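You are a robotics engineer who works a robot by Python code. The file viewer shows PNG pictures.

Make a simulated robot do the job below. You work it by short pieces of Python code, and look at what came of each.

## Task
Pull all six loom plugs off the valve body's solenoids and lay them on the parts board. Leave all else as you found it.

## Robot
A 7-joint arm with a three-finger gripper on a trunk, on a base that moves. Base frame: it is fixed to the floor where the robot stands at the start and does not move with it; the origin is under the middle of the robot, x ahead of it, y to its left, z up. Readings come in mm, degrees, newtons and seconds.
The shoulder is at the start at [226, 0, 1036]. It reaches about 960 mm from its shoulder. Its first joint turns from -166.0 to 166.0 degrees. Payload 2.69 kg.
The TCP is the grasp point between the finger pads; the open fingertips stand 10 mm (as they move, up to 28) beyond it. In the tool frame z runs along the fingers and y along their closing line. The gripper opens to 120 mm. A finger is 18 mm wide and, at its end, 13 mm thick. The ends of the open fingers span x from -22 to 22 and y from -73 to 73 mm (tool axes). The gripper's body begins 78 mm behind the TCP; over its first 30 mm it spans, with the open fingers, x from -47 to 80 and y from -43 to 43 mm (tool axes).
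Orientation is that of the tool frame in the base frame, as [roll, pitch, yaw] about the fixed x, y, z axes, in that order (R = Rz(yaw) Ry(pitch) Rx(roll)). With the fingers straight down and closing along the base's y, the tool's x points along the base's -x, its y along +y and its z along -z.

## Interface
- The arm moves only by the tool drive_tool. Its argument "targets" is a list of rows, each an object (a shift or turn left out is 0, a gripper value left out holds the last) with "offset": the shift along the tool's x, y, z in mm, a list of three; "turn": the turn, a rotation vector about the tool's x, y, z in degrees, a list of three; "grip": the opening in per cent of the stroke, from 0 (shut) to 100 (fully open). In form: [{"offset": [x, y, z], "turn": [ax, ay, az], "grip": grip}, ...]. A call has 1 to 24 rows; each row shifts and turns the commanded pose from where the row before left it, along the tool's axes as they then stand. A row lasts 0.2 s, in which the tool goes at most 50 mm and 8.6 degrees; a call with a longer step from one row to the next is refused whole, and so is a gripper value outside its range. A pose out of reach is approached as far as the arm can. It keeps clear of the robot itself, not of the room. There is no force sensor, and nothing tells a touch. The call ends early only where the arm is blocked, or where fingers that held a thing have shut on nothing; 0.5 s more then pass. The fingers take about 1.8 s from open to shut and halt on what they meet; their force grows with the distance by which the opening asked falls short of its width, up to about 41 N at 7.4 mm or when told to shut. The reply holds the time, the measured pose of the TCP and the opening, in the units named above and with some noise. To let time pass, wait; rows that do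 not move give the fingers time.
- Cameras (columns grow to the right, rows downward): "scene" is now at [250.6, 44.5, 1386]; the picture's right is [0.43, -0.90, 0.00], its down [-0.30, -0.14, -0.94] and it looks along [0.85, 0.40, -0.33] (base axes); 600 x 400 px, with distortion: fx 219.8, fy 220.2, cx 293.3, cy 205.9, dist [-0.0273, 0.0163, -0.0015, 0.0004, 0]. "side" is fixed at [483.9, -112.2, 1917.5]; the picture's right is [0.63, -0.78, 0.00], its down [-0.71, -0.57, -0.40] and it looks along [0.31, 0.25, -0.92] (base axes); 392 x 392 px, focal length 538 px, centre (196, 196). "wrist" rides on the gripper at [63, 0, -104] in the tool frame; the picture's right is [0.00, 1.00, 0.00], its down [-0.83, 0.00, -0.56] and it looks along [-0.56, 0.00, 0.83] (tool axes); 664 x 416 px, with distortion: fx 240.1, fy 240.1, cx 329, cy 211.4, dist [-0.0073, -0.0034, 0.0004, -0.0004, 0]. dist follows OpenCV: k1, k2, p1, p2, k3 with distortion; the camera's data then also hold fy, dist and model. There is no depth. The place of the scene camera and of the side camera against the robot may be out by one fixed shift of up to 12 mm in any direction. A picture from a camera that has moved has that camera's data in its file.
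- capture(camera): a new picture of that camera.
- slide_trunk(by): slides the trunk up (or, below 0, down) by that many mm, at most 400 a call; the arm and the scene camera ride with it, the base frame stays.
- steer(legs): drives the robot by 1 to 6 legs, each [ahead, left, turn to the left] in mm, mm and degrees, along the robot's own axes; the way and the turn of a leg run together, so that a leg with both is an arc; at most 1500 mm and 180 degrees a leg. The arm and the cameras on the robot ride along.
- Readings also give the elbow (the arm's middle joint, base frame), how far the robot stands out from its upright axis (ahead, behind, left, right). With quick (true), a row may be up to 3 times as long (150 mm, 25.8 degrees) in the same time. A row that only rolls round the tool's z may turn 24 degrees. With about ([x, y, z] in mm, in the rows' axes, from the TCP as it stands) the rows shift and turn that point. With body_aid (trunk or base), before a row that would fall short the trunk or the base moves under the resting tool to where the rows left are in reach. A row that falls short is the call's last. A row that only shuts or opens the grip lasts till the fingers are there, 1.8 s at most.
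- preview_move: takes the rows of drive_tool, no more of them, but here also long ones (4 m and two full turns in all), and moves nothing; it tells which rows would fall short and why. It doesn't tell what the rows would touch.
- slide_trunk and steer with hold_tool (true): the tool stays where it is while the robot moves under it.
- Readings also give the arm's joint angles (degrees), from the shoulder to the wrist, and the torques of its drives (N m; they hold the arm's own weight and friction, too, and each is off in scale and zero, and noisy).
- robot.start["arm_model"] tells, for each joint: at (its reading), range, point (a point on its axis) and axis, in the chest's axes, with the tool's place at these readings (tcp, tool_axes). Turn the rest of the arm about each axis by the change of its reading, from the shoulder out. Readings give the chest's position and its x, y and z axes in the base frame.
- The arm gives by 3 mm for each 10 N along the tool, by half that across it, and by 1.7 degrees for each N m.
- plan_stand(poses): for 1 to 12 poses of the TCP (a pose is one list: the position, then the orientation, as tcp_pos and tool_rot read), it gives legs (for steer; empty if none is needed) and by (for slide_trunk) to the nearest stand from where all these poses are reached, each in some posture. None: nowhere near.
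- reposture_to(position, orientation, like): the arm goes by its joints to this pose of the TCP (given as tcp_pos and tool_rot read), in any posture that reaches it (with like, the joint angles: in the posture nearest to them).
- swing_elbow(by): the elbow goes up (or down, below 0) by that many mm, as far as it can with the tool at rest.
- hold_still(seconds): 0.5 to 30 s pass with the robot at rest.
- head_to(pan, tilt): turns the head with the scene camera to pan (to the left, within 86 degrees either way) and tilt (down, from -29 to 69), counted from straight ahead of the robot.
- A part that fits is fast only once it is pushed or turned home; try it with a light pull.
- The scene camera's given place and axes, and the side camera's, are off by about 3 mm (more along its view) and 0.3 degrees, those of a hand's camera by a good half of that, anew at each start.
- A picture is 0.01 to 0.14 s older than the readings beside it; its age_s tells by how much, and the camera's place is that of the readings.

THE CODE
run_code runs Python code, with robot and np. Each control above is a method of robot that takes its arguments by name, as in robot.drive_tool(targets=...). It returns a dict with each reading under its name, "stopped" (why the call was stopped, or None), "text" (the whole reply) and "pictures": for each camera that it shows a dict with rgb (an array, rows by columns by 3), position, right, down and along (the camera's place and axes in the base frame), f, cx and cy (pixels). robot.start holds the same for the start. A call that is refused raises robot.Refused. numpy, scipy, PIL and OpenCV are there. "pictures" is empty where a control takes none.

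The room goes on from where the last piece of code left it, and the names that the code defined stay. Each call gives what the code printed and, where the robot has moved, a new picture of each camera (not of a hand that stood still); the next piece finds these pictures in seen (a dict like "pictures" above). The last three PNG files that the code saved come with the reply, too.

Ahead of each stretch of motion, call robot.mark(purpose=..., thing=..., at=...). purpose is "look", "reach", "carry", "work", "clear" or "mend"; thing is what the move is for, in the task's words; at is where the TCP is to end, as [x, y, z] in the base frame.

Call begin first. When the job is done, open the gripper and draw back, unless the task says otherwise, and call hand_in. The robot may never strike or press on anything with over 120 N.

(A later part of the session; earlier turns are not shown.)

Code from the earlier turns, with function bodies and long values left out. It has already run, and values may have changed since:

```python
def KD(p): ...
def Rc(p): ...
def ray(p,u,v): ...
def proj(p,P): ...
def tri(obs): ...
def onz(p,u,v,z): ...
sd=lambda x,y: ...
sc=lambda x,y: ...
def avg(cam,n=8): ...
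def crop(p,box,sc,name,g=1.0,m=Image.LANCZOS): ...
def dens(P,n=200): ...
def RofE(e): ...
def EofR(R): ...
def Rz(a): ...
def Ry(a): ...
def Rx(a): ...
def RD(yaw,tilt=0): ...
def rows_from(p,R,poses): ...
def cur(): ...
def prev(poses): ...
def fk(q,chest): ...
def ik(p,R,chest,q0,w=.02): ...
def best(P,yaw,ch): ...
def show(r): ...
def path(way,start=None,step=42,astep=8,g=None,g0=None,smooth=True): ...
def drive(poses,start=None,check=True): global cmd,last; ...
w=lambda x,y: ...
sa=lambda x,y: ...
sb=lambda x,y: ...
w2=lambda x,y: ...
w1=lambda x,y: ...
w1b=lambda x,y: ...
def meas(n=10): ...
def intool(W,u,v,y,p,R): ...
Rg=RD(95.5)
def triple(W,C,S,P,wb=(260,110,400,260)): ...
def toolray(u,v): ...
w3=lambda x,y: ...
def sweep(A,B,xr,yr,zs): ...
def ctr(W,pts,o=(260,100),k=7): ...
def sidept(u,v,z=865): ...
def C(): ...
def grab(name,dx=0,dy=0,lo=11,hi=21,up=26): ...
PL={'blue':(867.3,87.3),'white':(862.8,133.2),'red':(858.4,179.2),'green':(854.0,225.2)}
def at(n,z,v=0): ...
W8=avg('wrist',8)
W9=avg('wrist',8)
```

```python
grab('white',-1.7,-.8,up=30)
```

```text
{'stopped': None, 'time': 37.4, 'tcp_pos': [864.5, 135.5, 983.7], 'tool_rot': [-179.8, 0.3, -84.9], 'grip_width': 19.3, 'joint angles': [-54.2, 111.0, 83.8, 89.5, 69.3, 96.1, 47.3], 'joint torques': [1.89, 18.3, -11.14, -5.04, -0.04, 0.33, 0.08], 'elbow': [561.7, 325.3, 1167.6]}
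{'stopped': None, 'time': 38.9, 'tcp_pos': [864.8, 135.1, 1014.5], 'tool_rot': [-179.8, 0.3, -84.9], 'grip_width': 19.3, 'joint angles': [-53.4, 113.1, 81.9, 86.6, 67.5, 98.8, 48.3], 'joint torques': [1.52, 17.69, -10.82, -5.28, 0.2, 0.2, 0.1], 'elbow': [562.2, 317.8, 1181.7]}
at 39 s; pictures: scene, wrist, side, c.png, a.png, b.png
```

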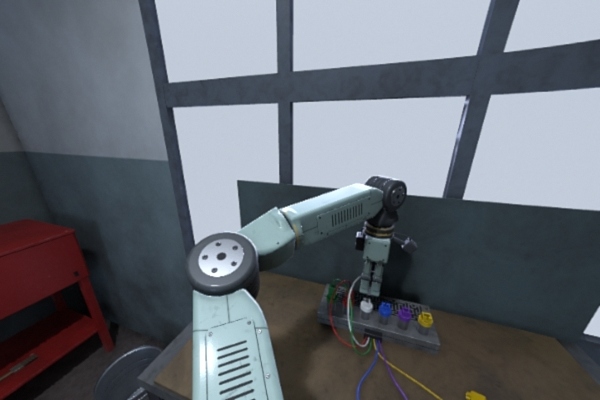

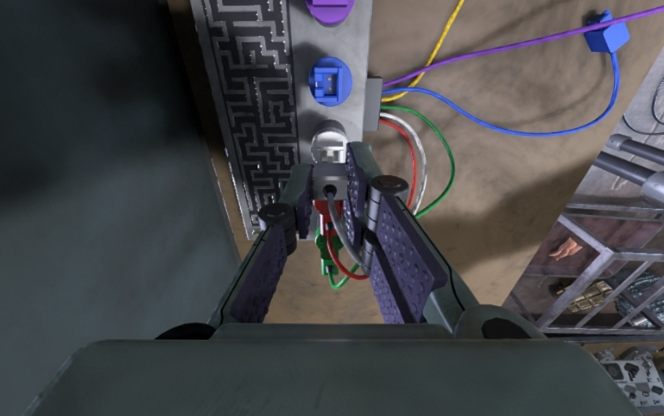

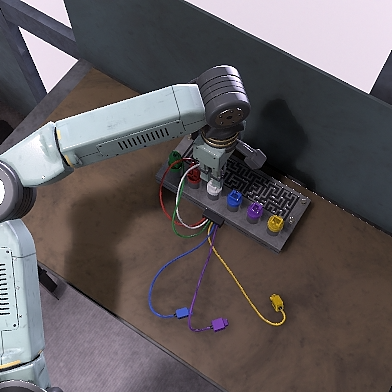

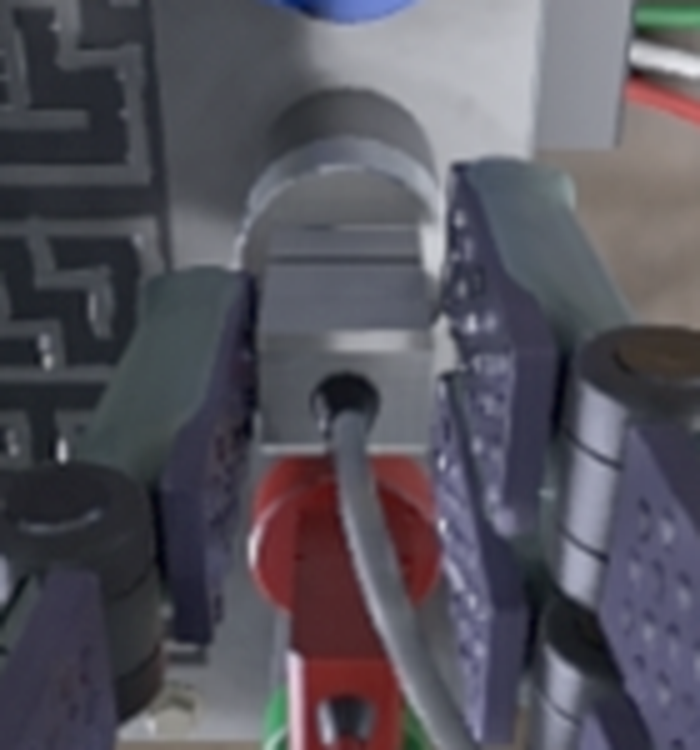

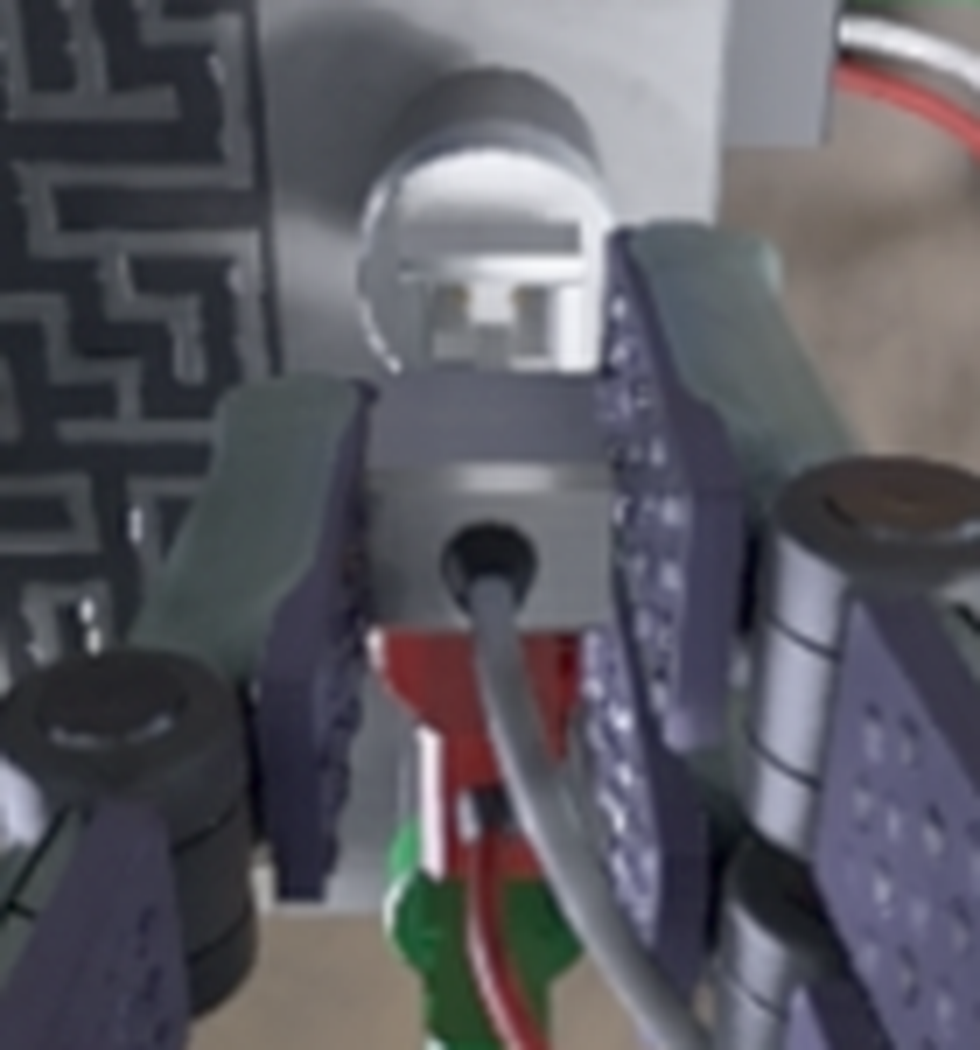

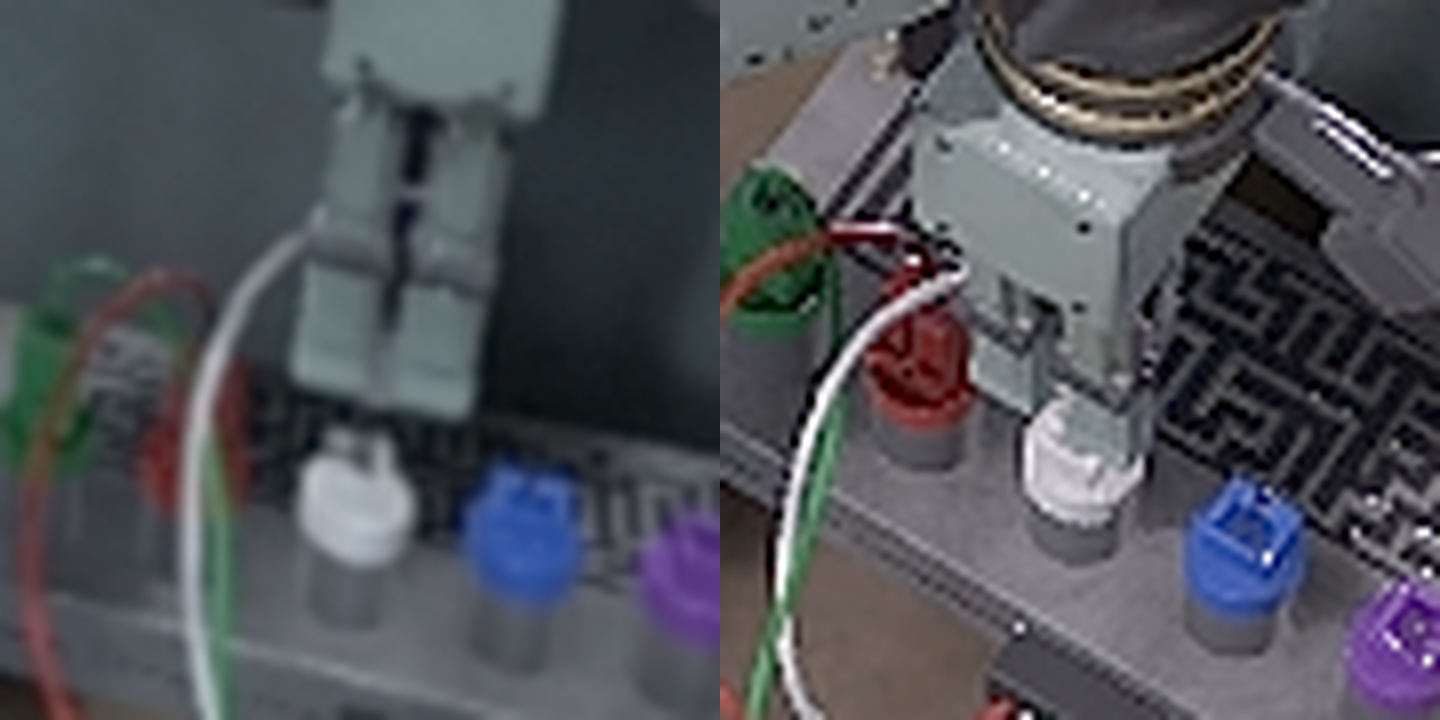

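```python
robot.mark(purpose='carry',thing='white loom plug',at=[697,257,901.5])
r=drive(path([((815,140,1032),RD(80)),((748,197,1018),RD(50)),((704,250,955),RD(20)),((697,257,915),RD(12)),((697,257,901.5),RD(12))],start=C(),step=28,astep=7.5),start=C())
crop(avg('wrist',4),(150,60,510,340),3,'a.png',.7)
```

```text
{'stopped': None, 'time': 41.9, 'tcp_pos': [698.2, 256.6, 905.8], 'tool_rot': [179.8, 0.1, -168.1], 'grip_width': 19.3, 'joint angles': [-87.7, 97.2, 77.4, 120.5, 77.5, 97.1, 133.7], 'joint torques': [1.18, 14.63, -11.03, -3.73, 0.29, 0.2, 0.06], 'elbow': [386.4, 426.8, 1094.2]}
at 42 s; pictures: scene, wrist, side, a.png
```

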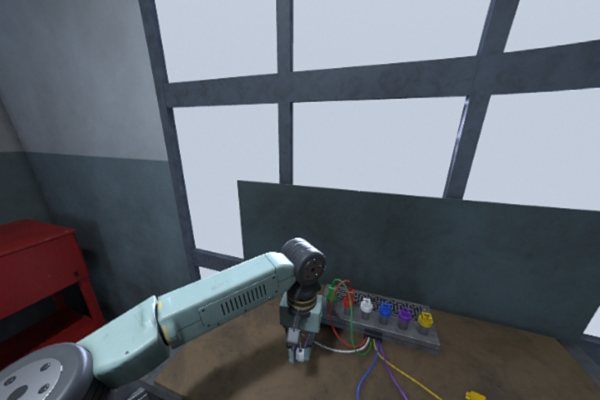

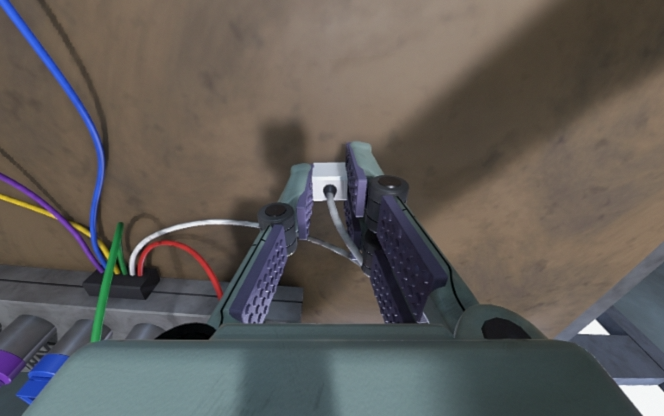

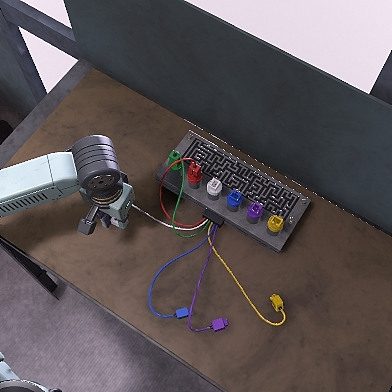

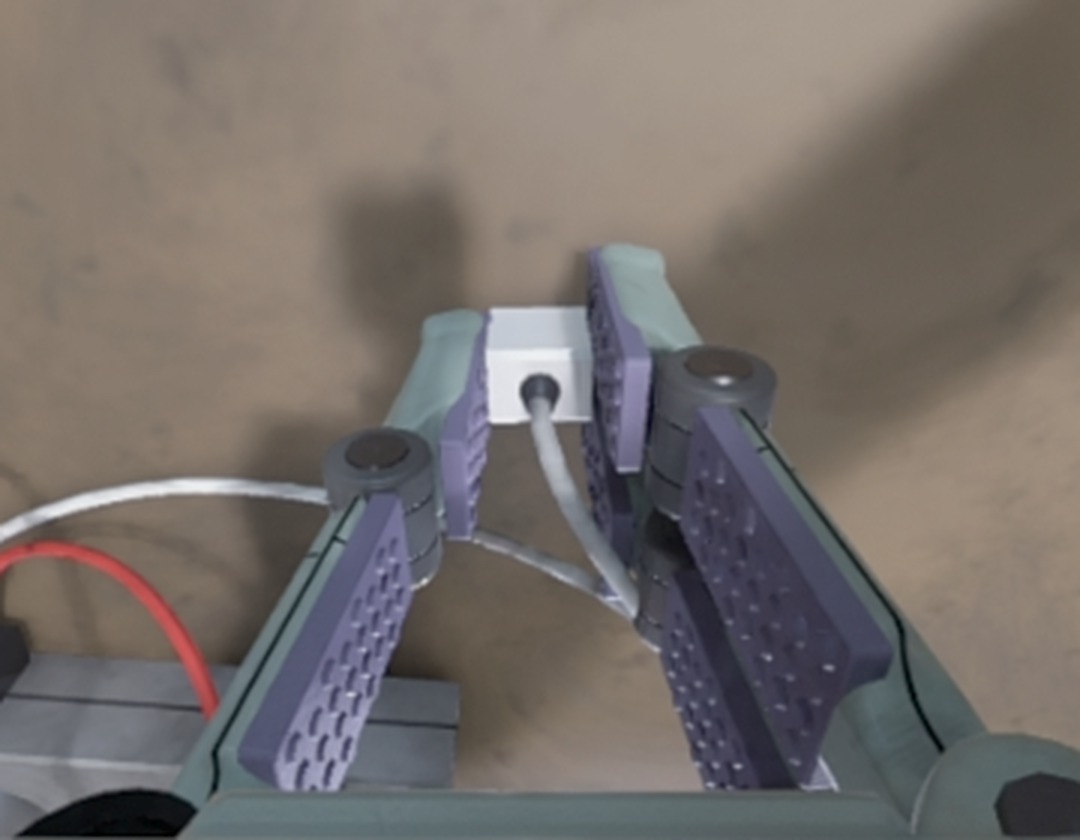

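```python
robot.mark(purpose='clear',thing='white loom plug',at=[697,257,901.5])
r=drive([(*C(),30)],start=C())
S4=avg('side',4);C4=avg('scene',8)
crop(S4,(145,140,235,245),11,'a.png',.7);crop(C4,(315,270,395,360),13,'b.png',.6)
```

```text
{'stopped': None, 'time': 42.6, 'tcp_pos': [698.2, 256.7, 905.7], 'tool_rot': [179.8, 0.1, -168.1], 'grip_width': 36.1, 'joint angles': [-87.7, 97.2, 77.4, 120.6, 77.5, 97.1, 133.7], 'joint torques': [1.54, 14.8, -11.3, -4.01, 0.21, 0.25, 0.09], 'elbow': [386.4, 426.8, 1094.2]}
at 43 s; pictures: scene, wrist, side, a.png, b.png
```

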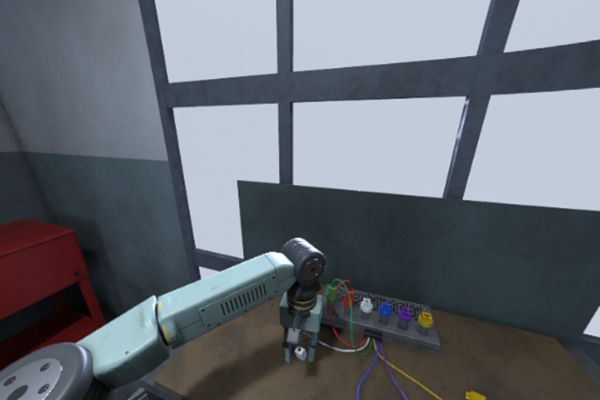

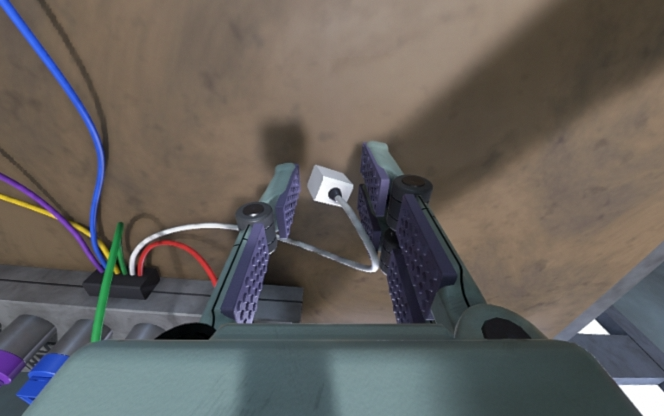

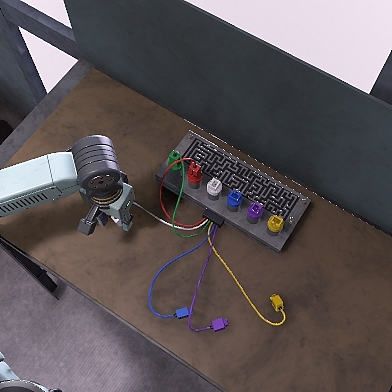

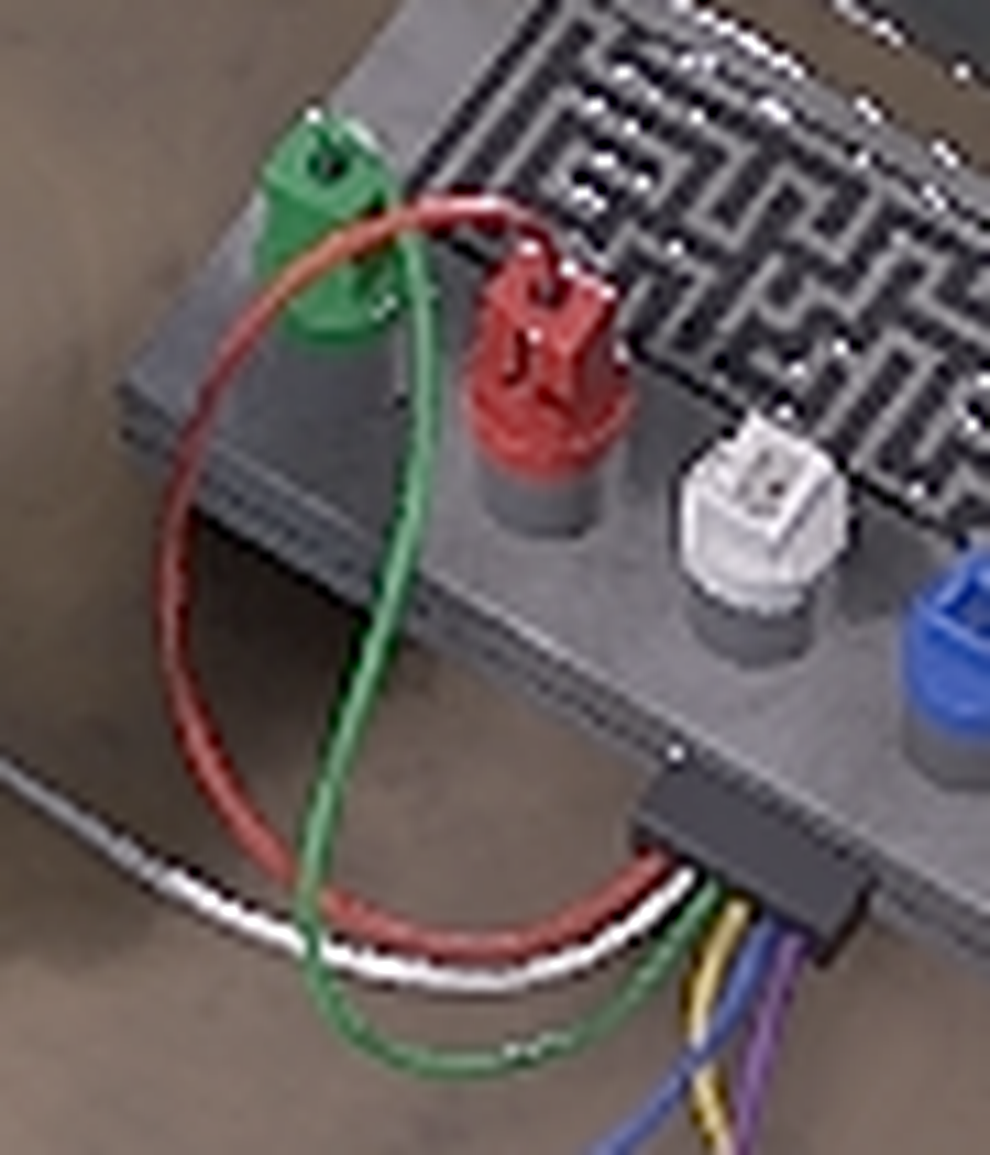

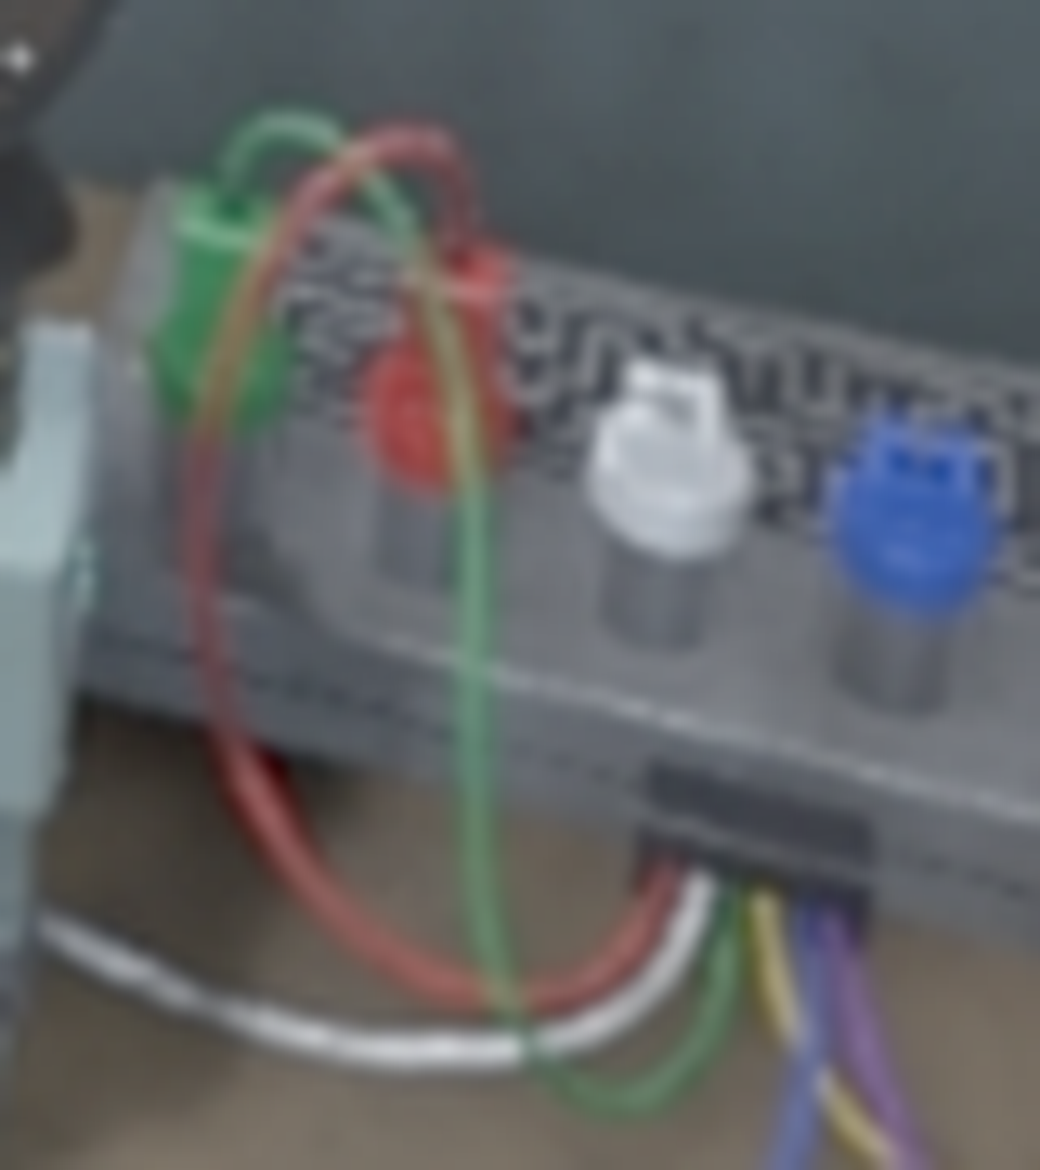

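```python
PL.update({'red':(859.3,181.0),'green':(855.0,227.2)})
robot.mark(purpose='reach',thing='red loom plug',at=at('red',982).tolist())
r=drive(path([((697,255,975),RD(16)),((765,212,1046),RD(50)),(at('red',1044,-21),Rg)],start=C(),step=34,astep=7.5),start=C())
W8=avg('wrist',8);triple(W8,avg('scene',6),avg('side',3),(840,185,980),(260,100,420,260))
```

```text
{'stopped': None, 'time': 45.8, 'tcp_pos': [861.2, 162.2, 1045.5], 'tool_rot': [179.9, 0.4, -84.8], 'grip_width': 36.1, 'joint angles': [-55.2, 115.8, 81.2, 82.8, 65.3, 101.2, 52.8], 'joint torques': [1.97, 18.25, -10.49, -5.84, 0.12, 0.29, 0.05], 'elbow': [548.7, 319.0, 1197.1]}
at 46 s; pictures: scene, wrist, side, a.png, b.png
```

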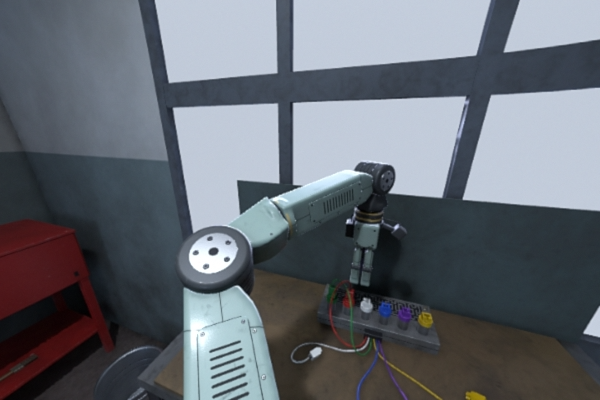

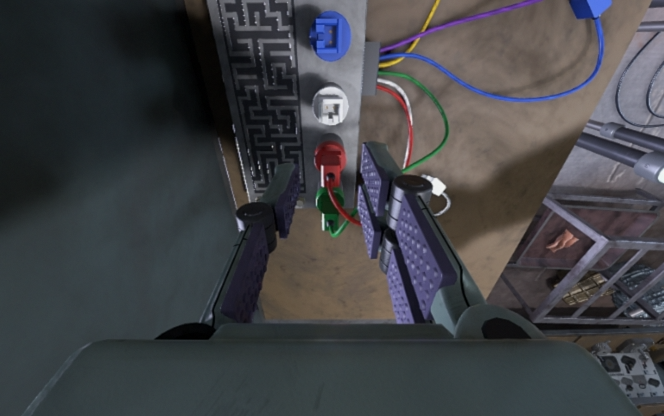

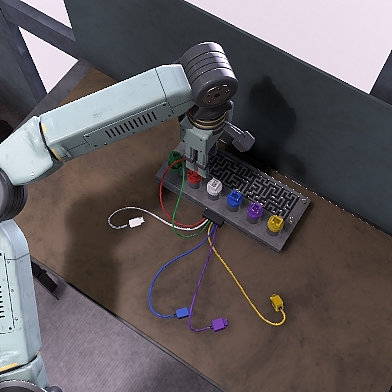

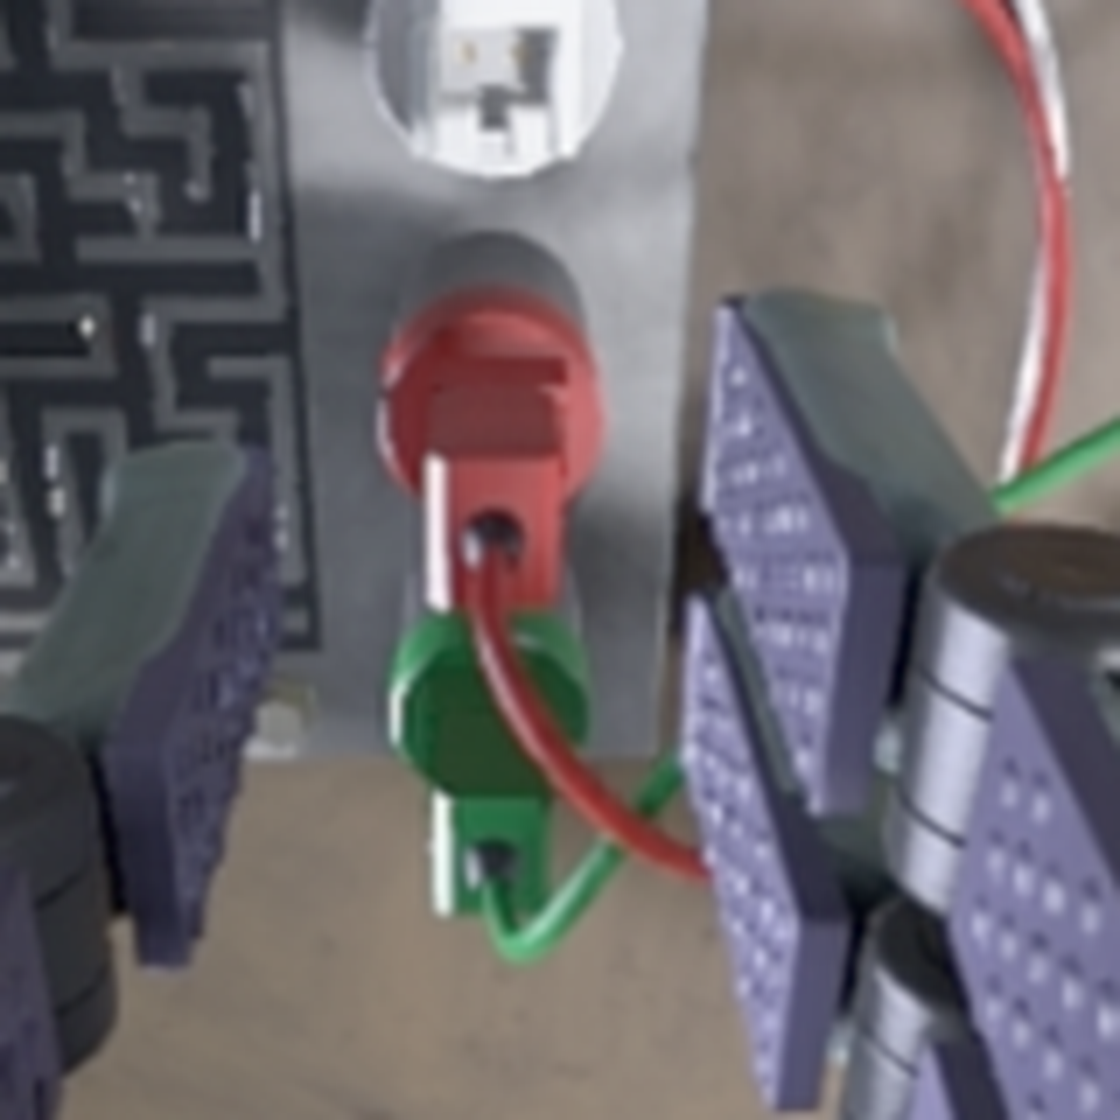

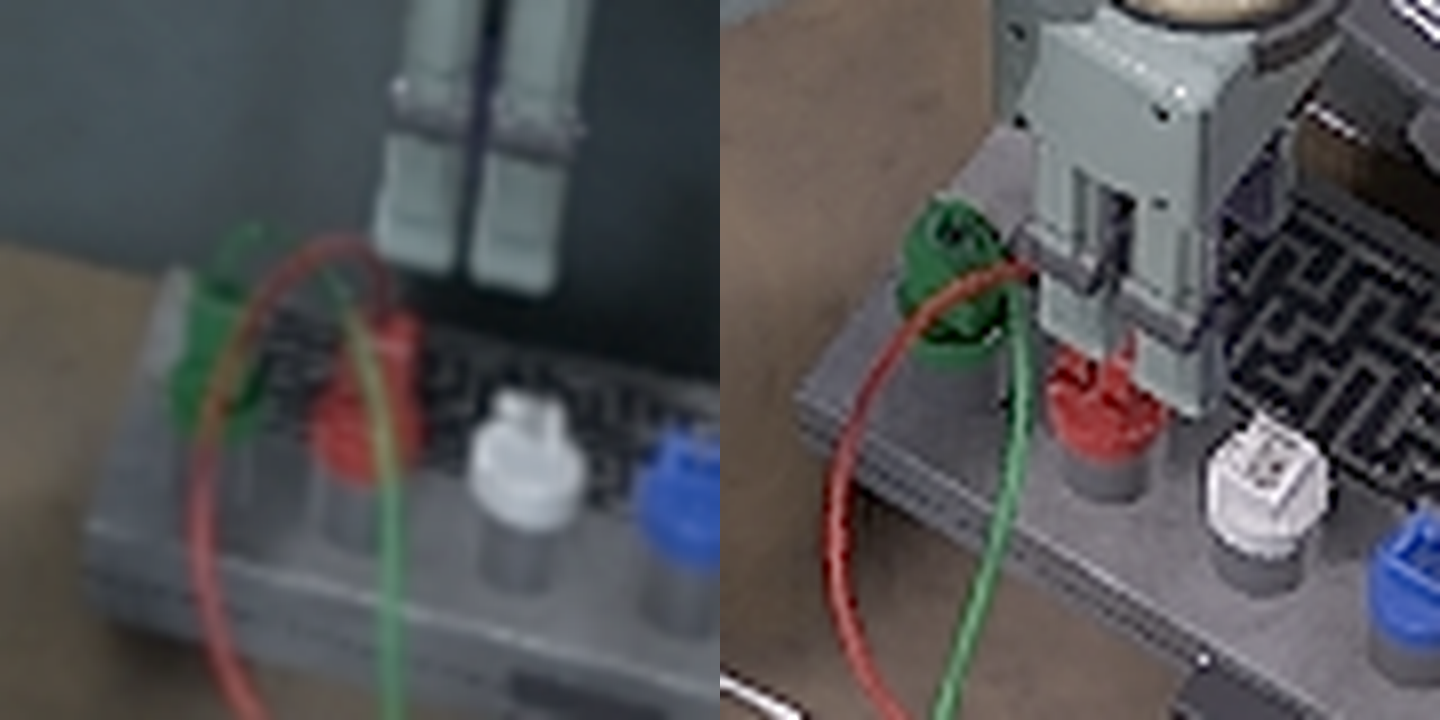

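```python
print(ctr(W8,[(425,457),(560,457),(425,612),(560,612)]),ctr(W8,[(432,797),(550,797),(432,915),(550,915)]))
print([sidept(*q) for q in[(137,222),(108,220),(128,208),(170,222)]])
r=drive(path([(at('red',1008,-21),Rg),(at('red',990,-8),Rg),(at('red',982),Rg)],start=C(),step=15,g=25),start=C())
W9=avg('wrist',8);triple(W9,avg('scene',6),avg('side',3),(840,190,980))
```

```text
[858.7 183.  973.5] [854.4 228.7 973.5]
[array([726.3, 225.9, 865. ]), array([692.1, 275.5, 865. ]), array([738. , 261.1, 865. ]), array([768.9, 172.8, 865. ])]
{'stopped': None, 'time': 47.4, 'tcp_pos': [860.9, 181.9, 984.3], 'tool_rot': [179.8, 0.4, -84.7], 'grip_width': 30.1, 'joint angles': [-58.4, 111.1, 84.3, 88.1, 69.2, 96.2, 52.9], 'joint torques': [0.84, 18.43, -11.13, -5.59, 0.25, 0.19, 0.08], 'elbow': [543.3, 342.3, 1169.8]}
at 47 s; pictures: scene, wrist, side, a.png, b.png
```

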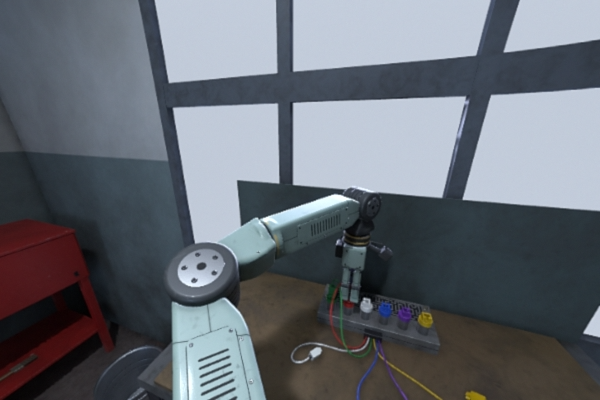

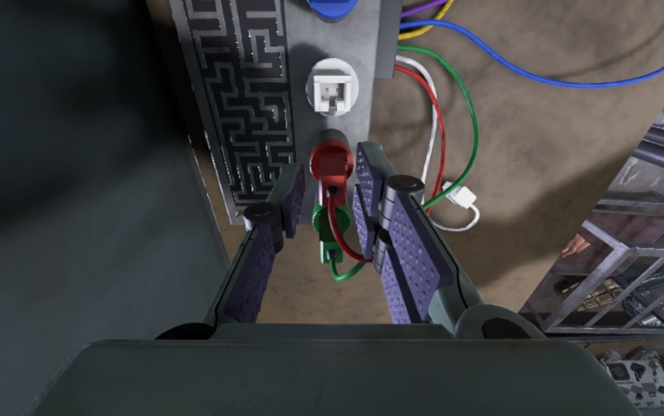

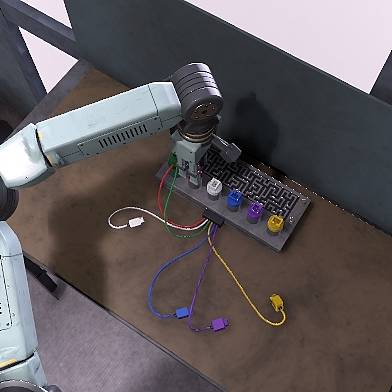

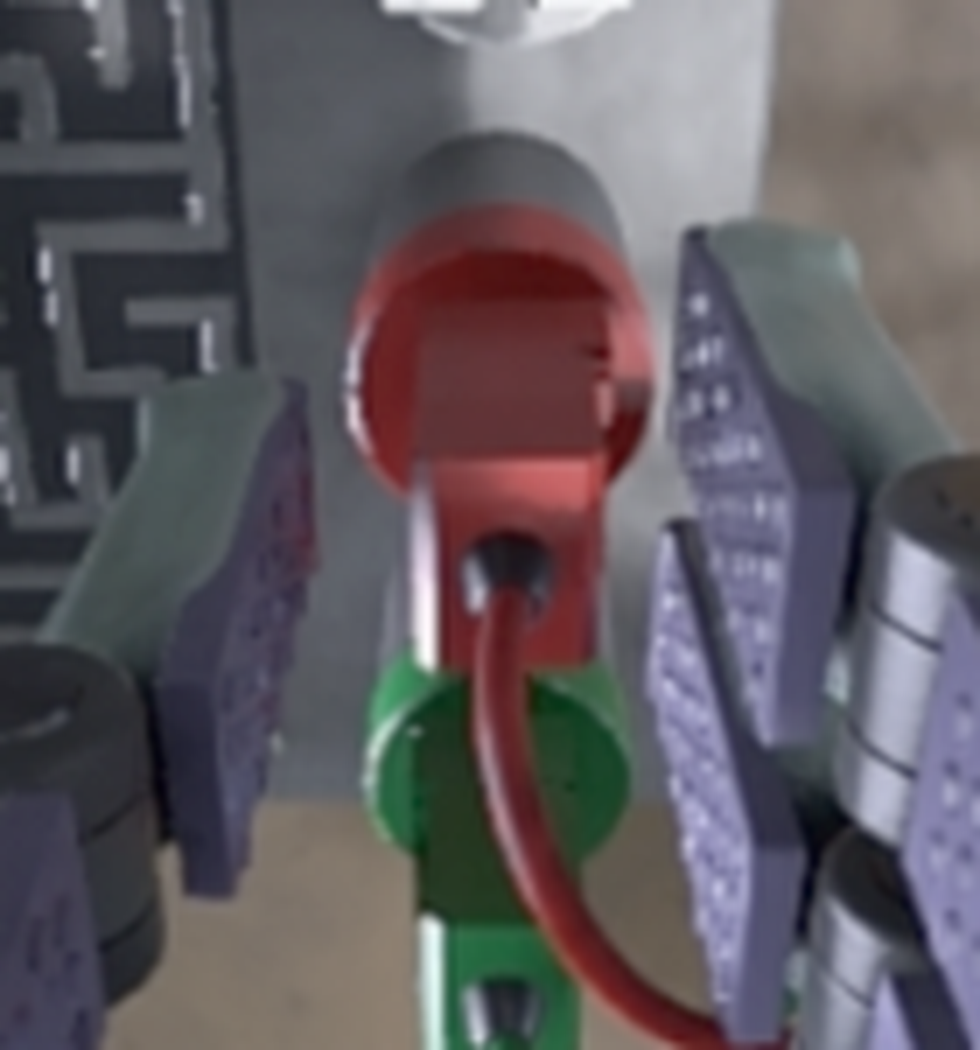

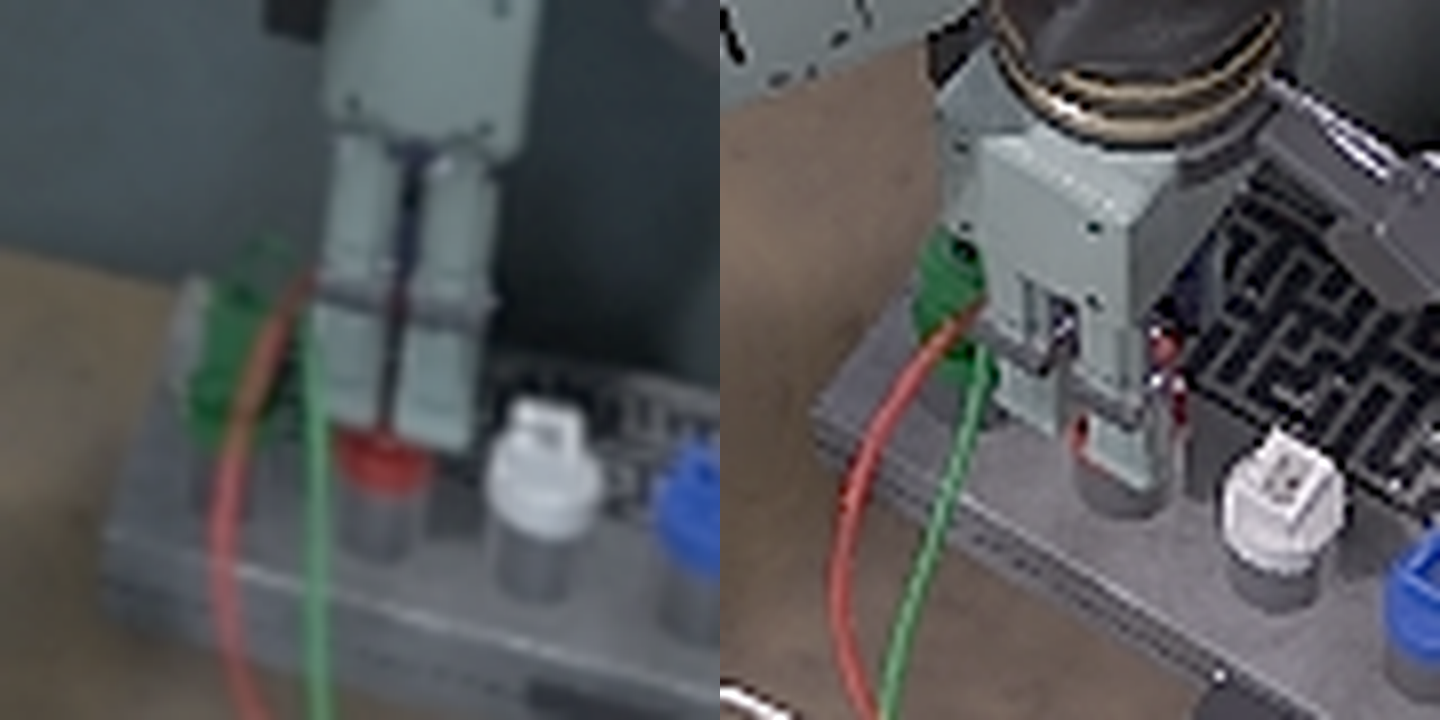

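```python
grab('red',0,1.4,up=30)
```

```text
{'stopped': None, 'time': 48.0, 'tcp_pos': [859.2, 180.9, 984.8], 'tool_rot': [179.9, 0.4, -84.7], 'grip_width': 15.6, 'joint angles': [-58.6, 111.2, 84.2, 88.6, 69.1, 96.2, 52.6], 'joint torques': [1.23, 18.64, -11.07, -5.07, 0.13, 0.2, 0.09], 'elbow': [537.9, 342.8, 1168.3]}
{'stopped': None, 'time': 49.3, 'tcp_pos': [859.7, 180.6, 1015.7], 'tool_rot': [179.9, 0.4, -84.7], 'grip_width': 15.6, 'joint angles': [-58.0, 113.2, 82.4, 85.8, 67.4, 98.8, 53.6], 'joint torques': [0.73, 18.66, -11.52, -5.62, 0.11, 0.33, 0.13], 'elbow': [539.6, 336.2, 1182.9]}
at 49 s; pictures: scene, wrist, side, c.png, a.png, b.png
```

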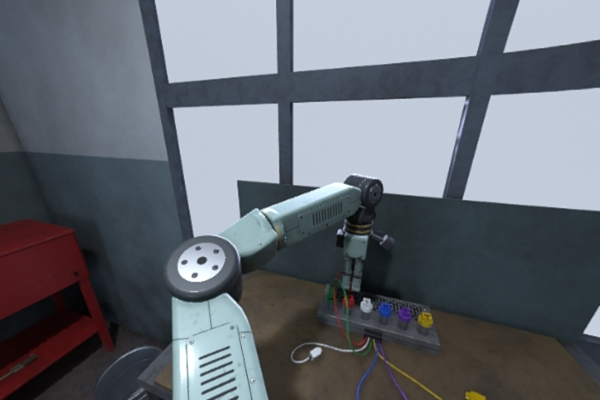

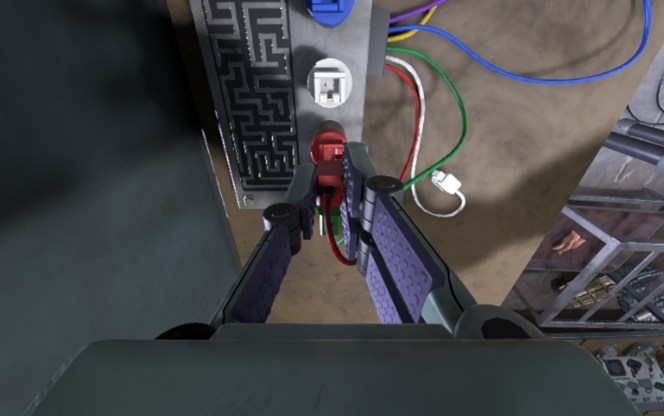

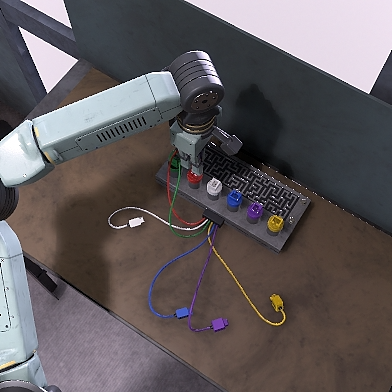

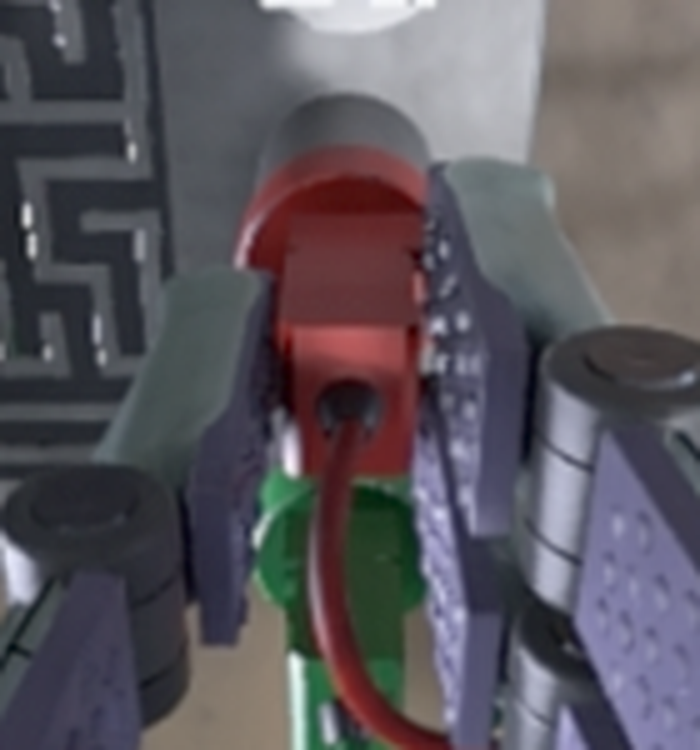

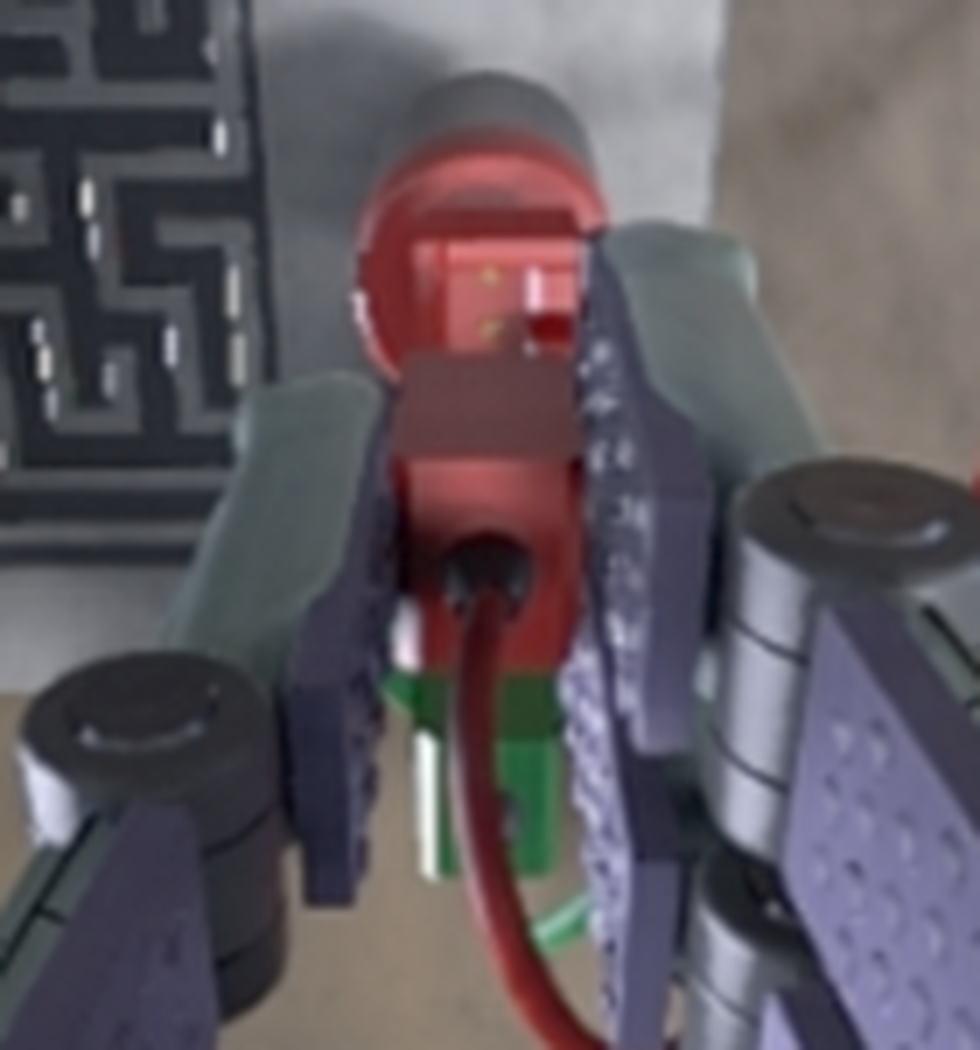

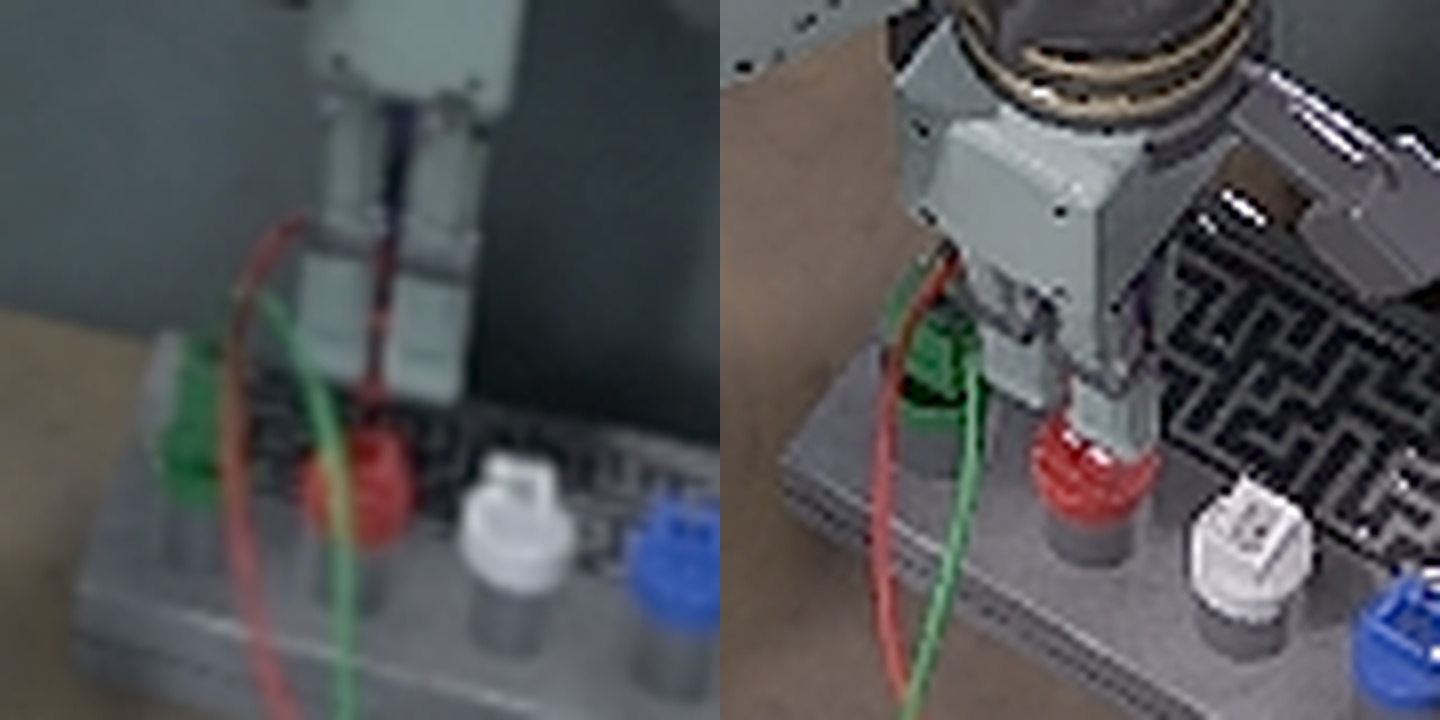

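```python
robot.mark(purpose='carry',thing='red loom plug',at=[778,320,901.5])
r=drive(path([((853,181,1048),RD(90)),((808,230,1046),RD(66)),((781,305,975),RD(30)),((778,320,917),RD(18)),((778,320,901.5),RD(18))],start=C(),step=28,astep=7.5),start=C())
crop(avg('wrist',4),(100,60,460,340),3,'a.png',.7)
```

```text
{'stopped': None, 'time': 52.1, 'tcp_pos': [781.6, 319.0, 905.5], 'tool_rot': [-180.0, 0.1, -162.4], 'grip_width': 15.6, 'joint angles': [-79.4, 98.1, 81.6, 99.7, 80.4, 96.7, 140.9], 'joint torques': [-0.98, 18.33, -11.28, -5.16, 1.53, 1.03, 0.03], 'elbow': [434.2, 420.9, 1092.2]}
at 52 s; pictures: scene, wrist, side, a.png
```

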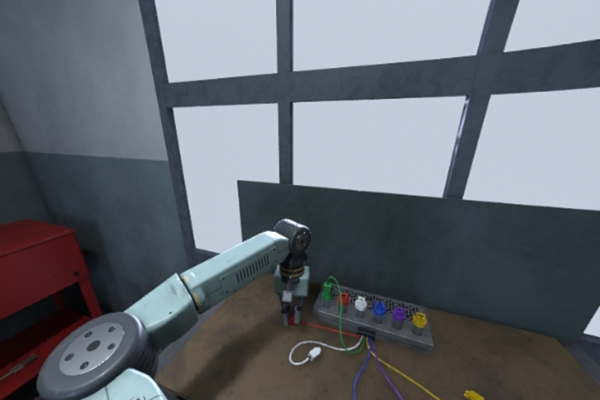

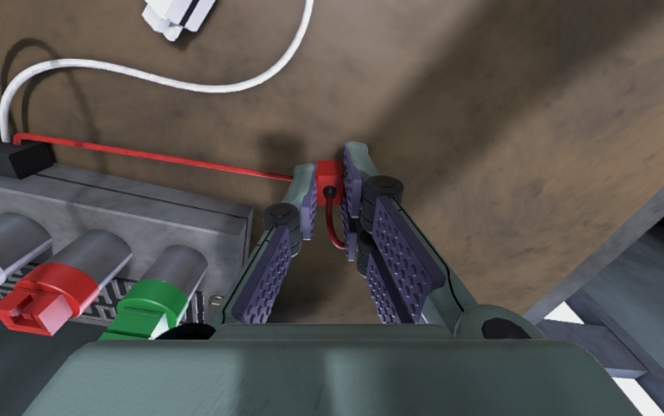

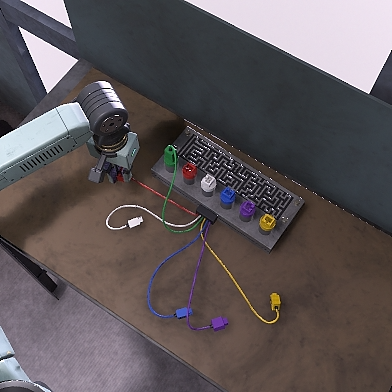

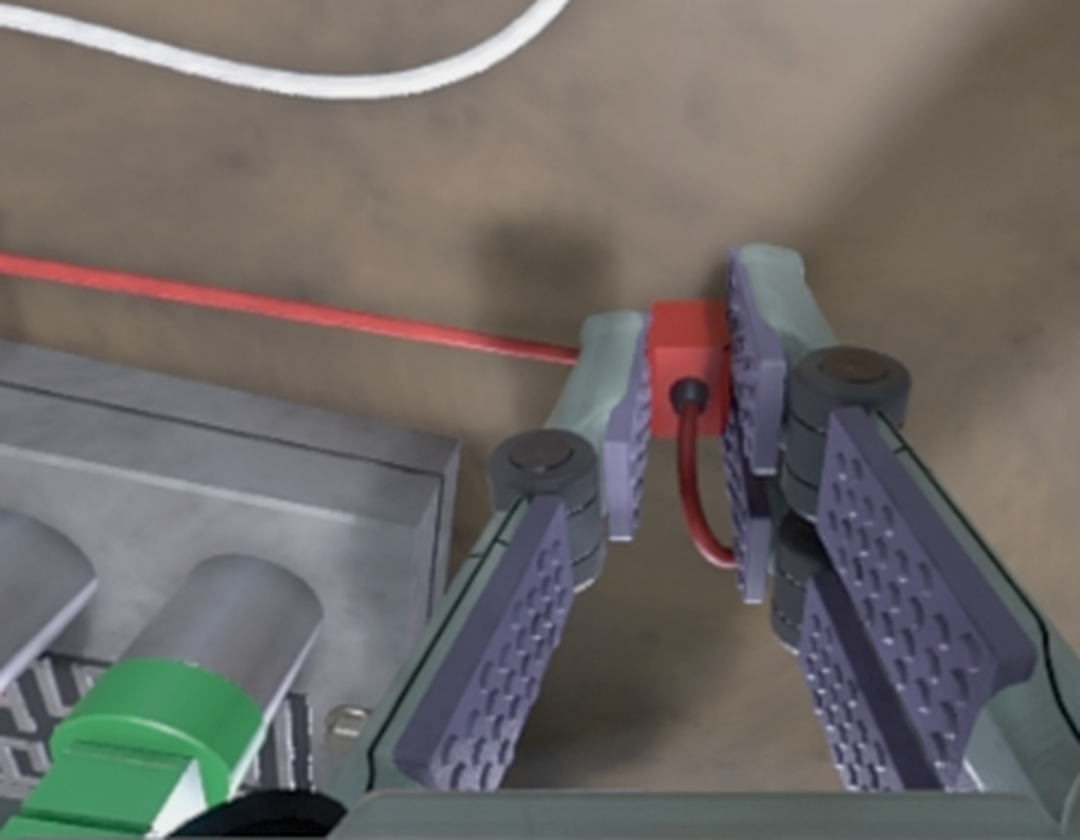

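```python
S5=avg('side',6);C5=avg('scene',12);W10=avg('wrist',8)
crop(S5,(85,130,165,205),13,'a.png',.6);crop(C5,(268,280,328,340),17,'b.png',.55);crop(W10,(260,120,420,290),7,'c.png',.6)
```

```text
at 52 s; pictures: a.png, b.png, c.png
```

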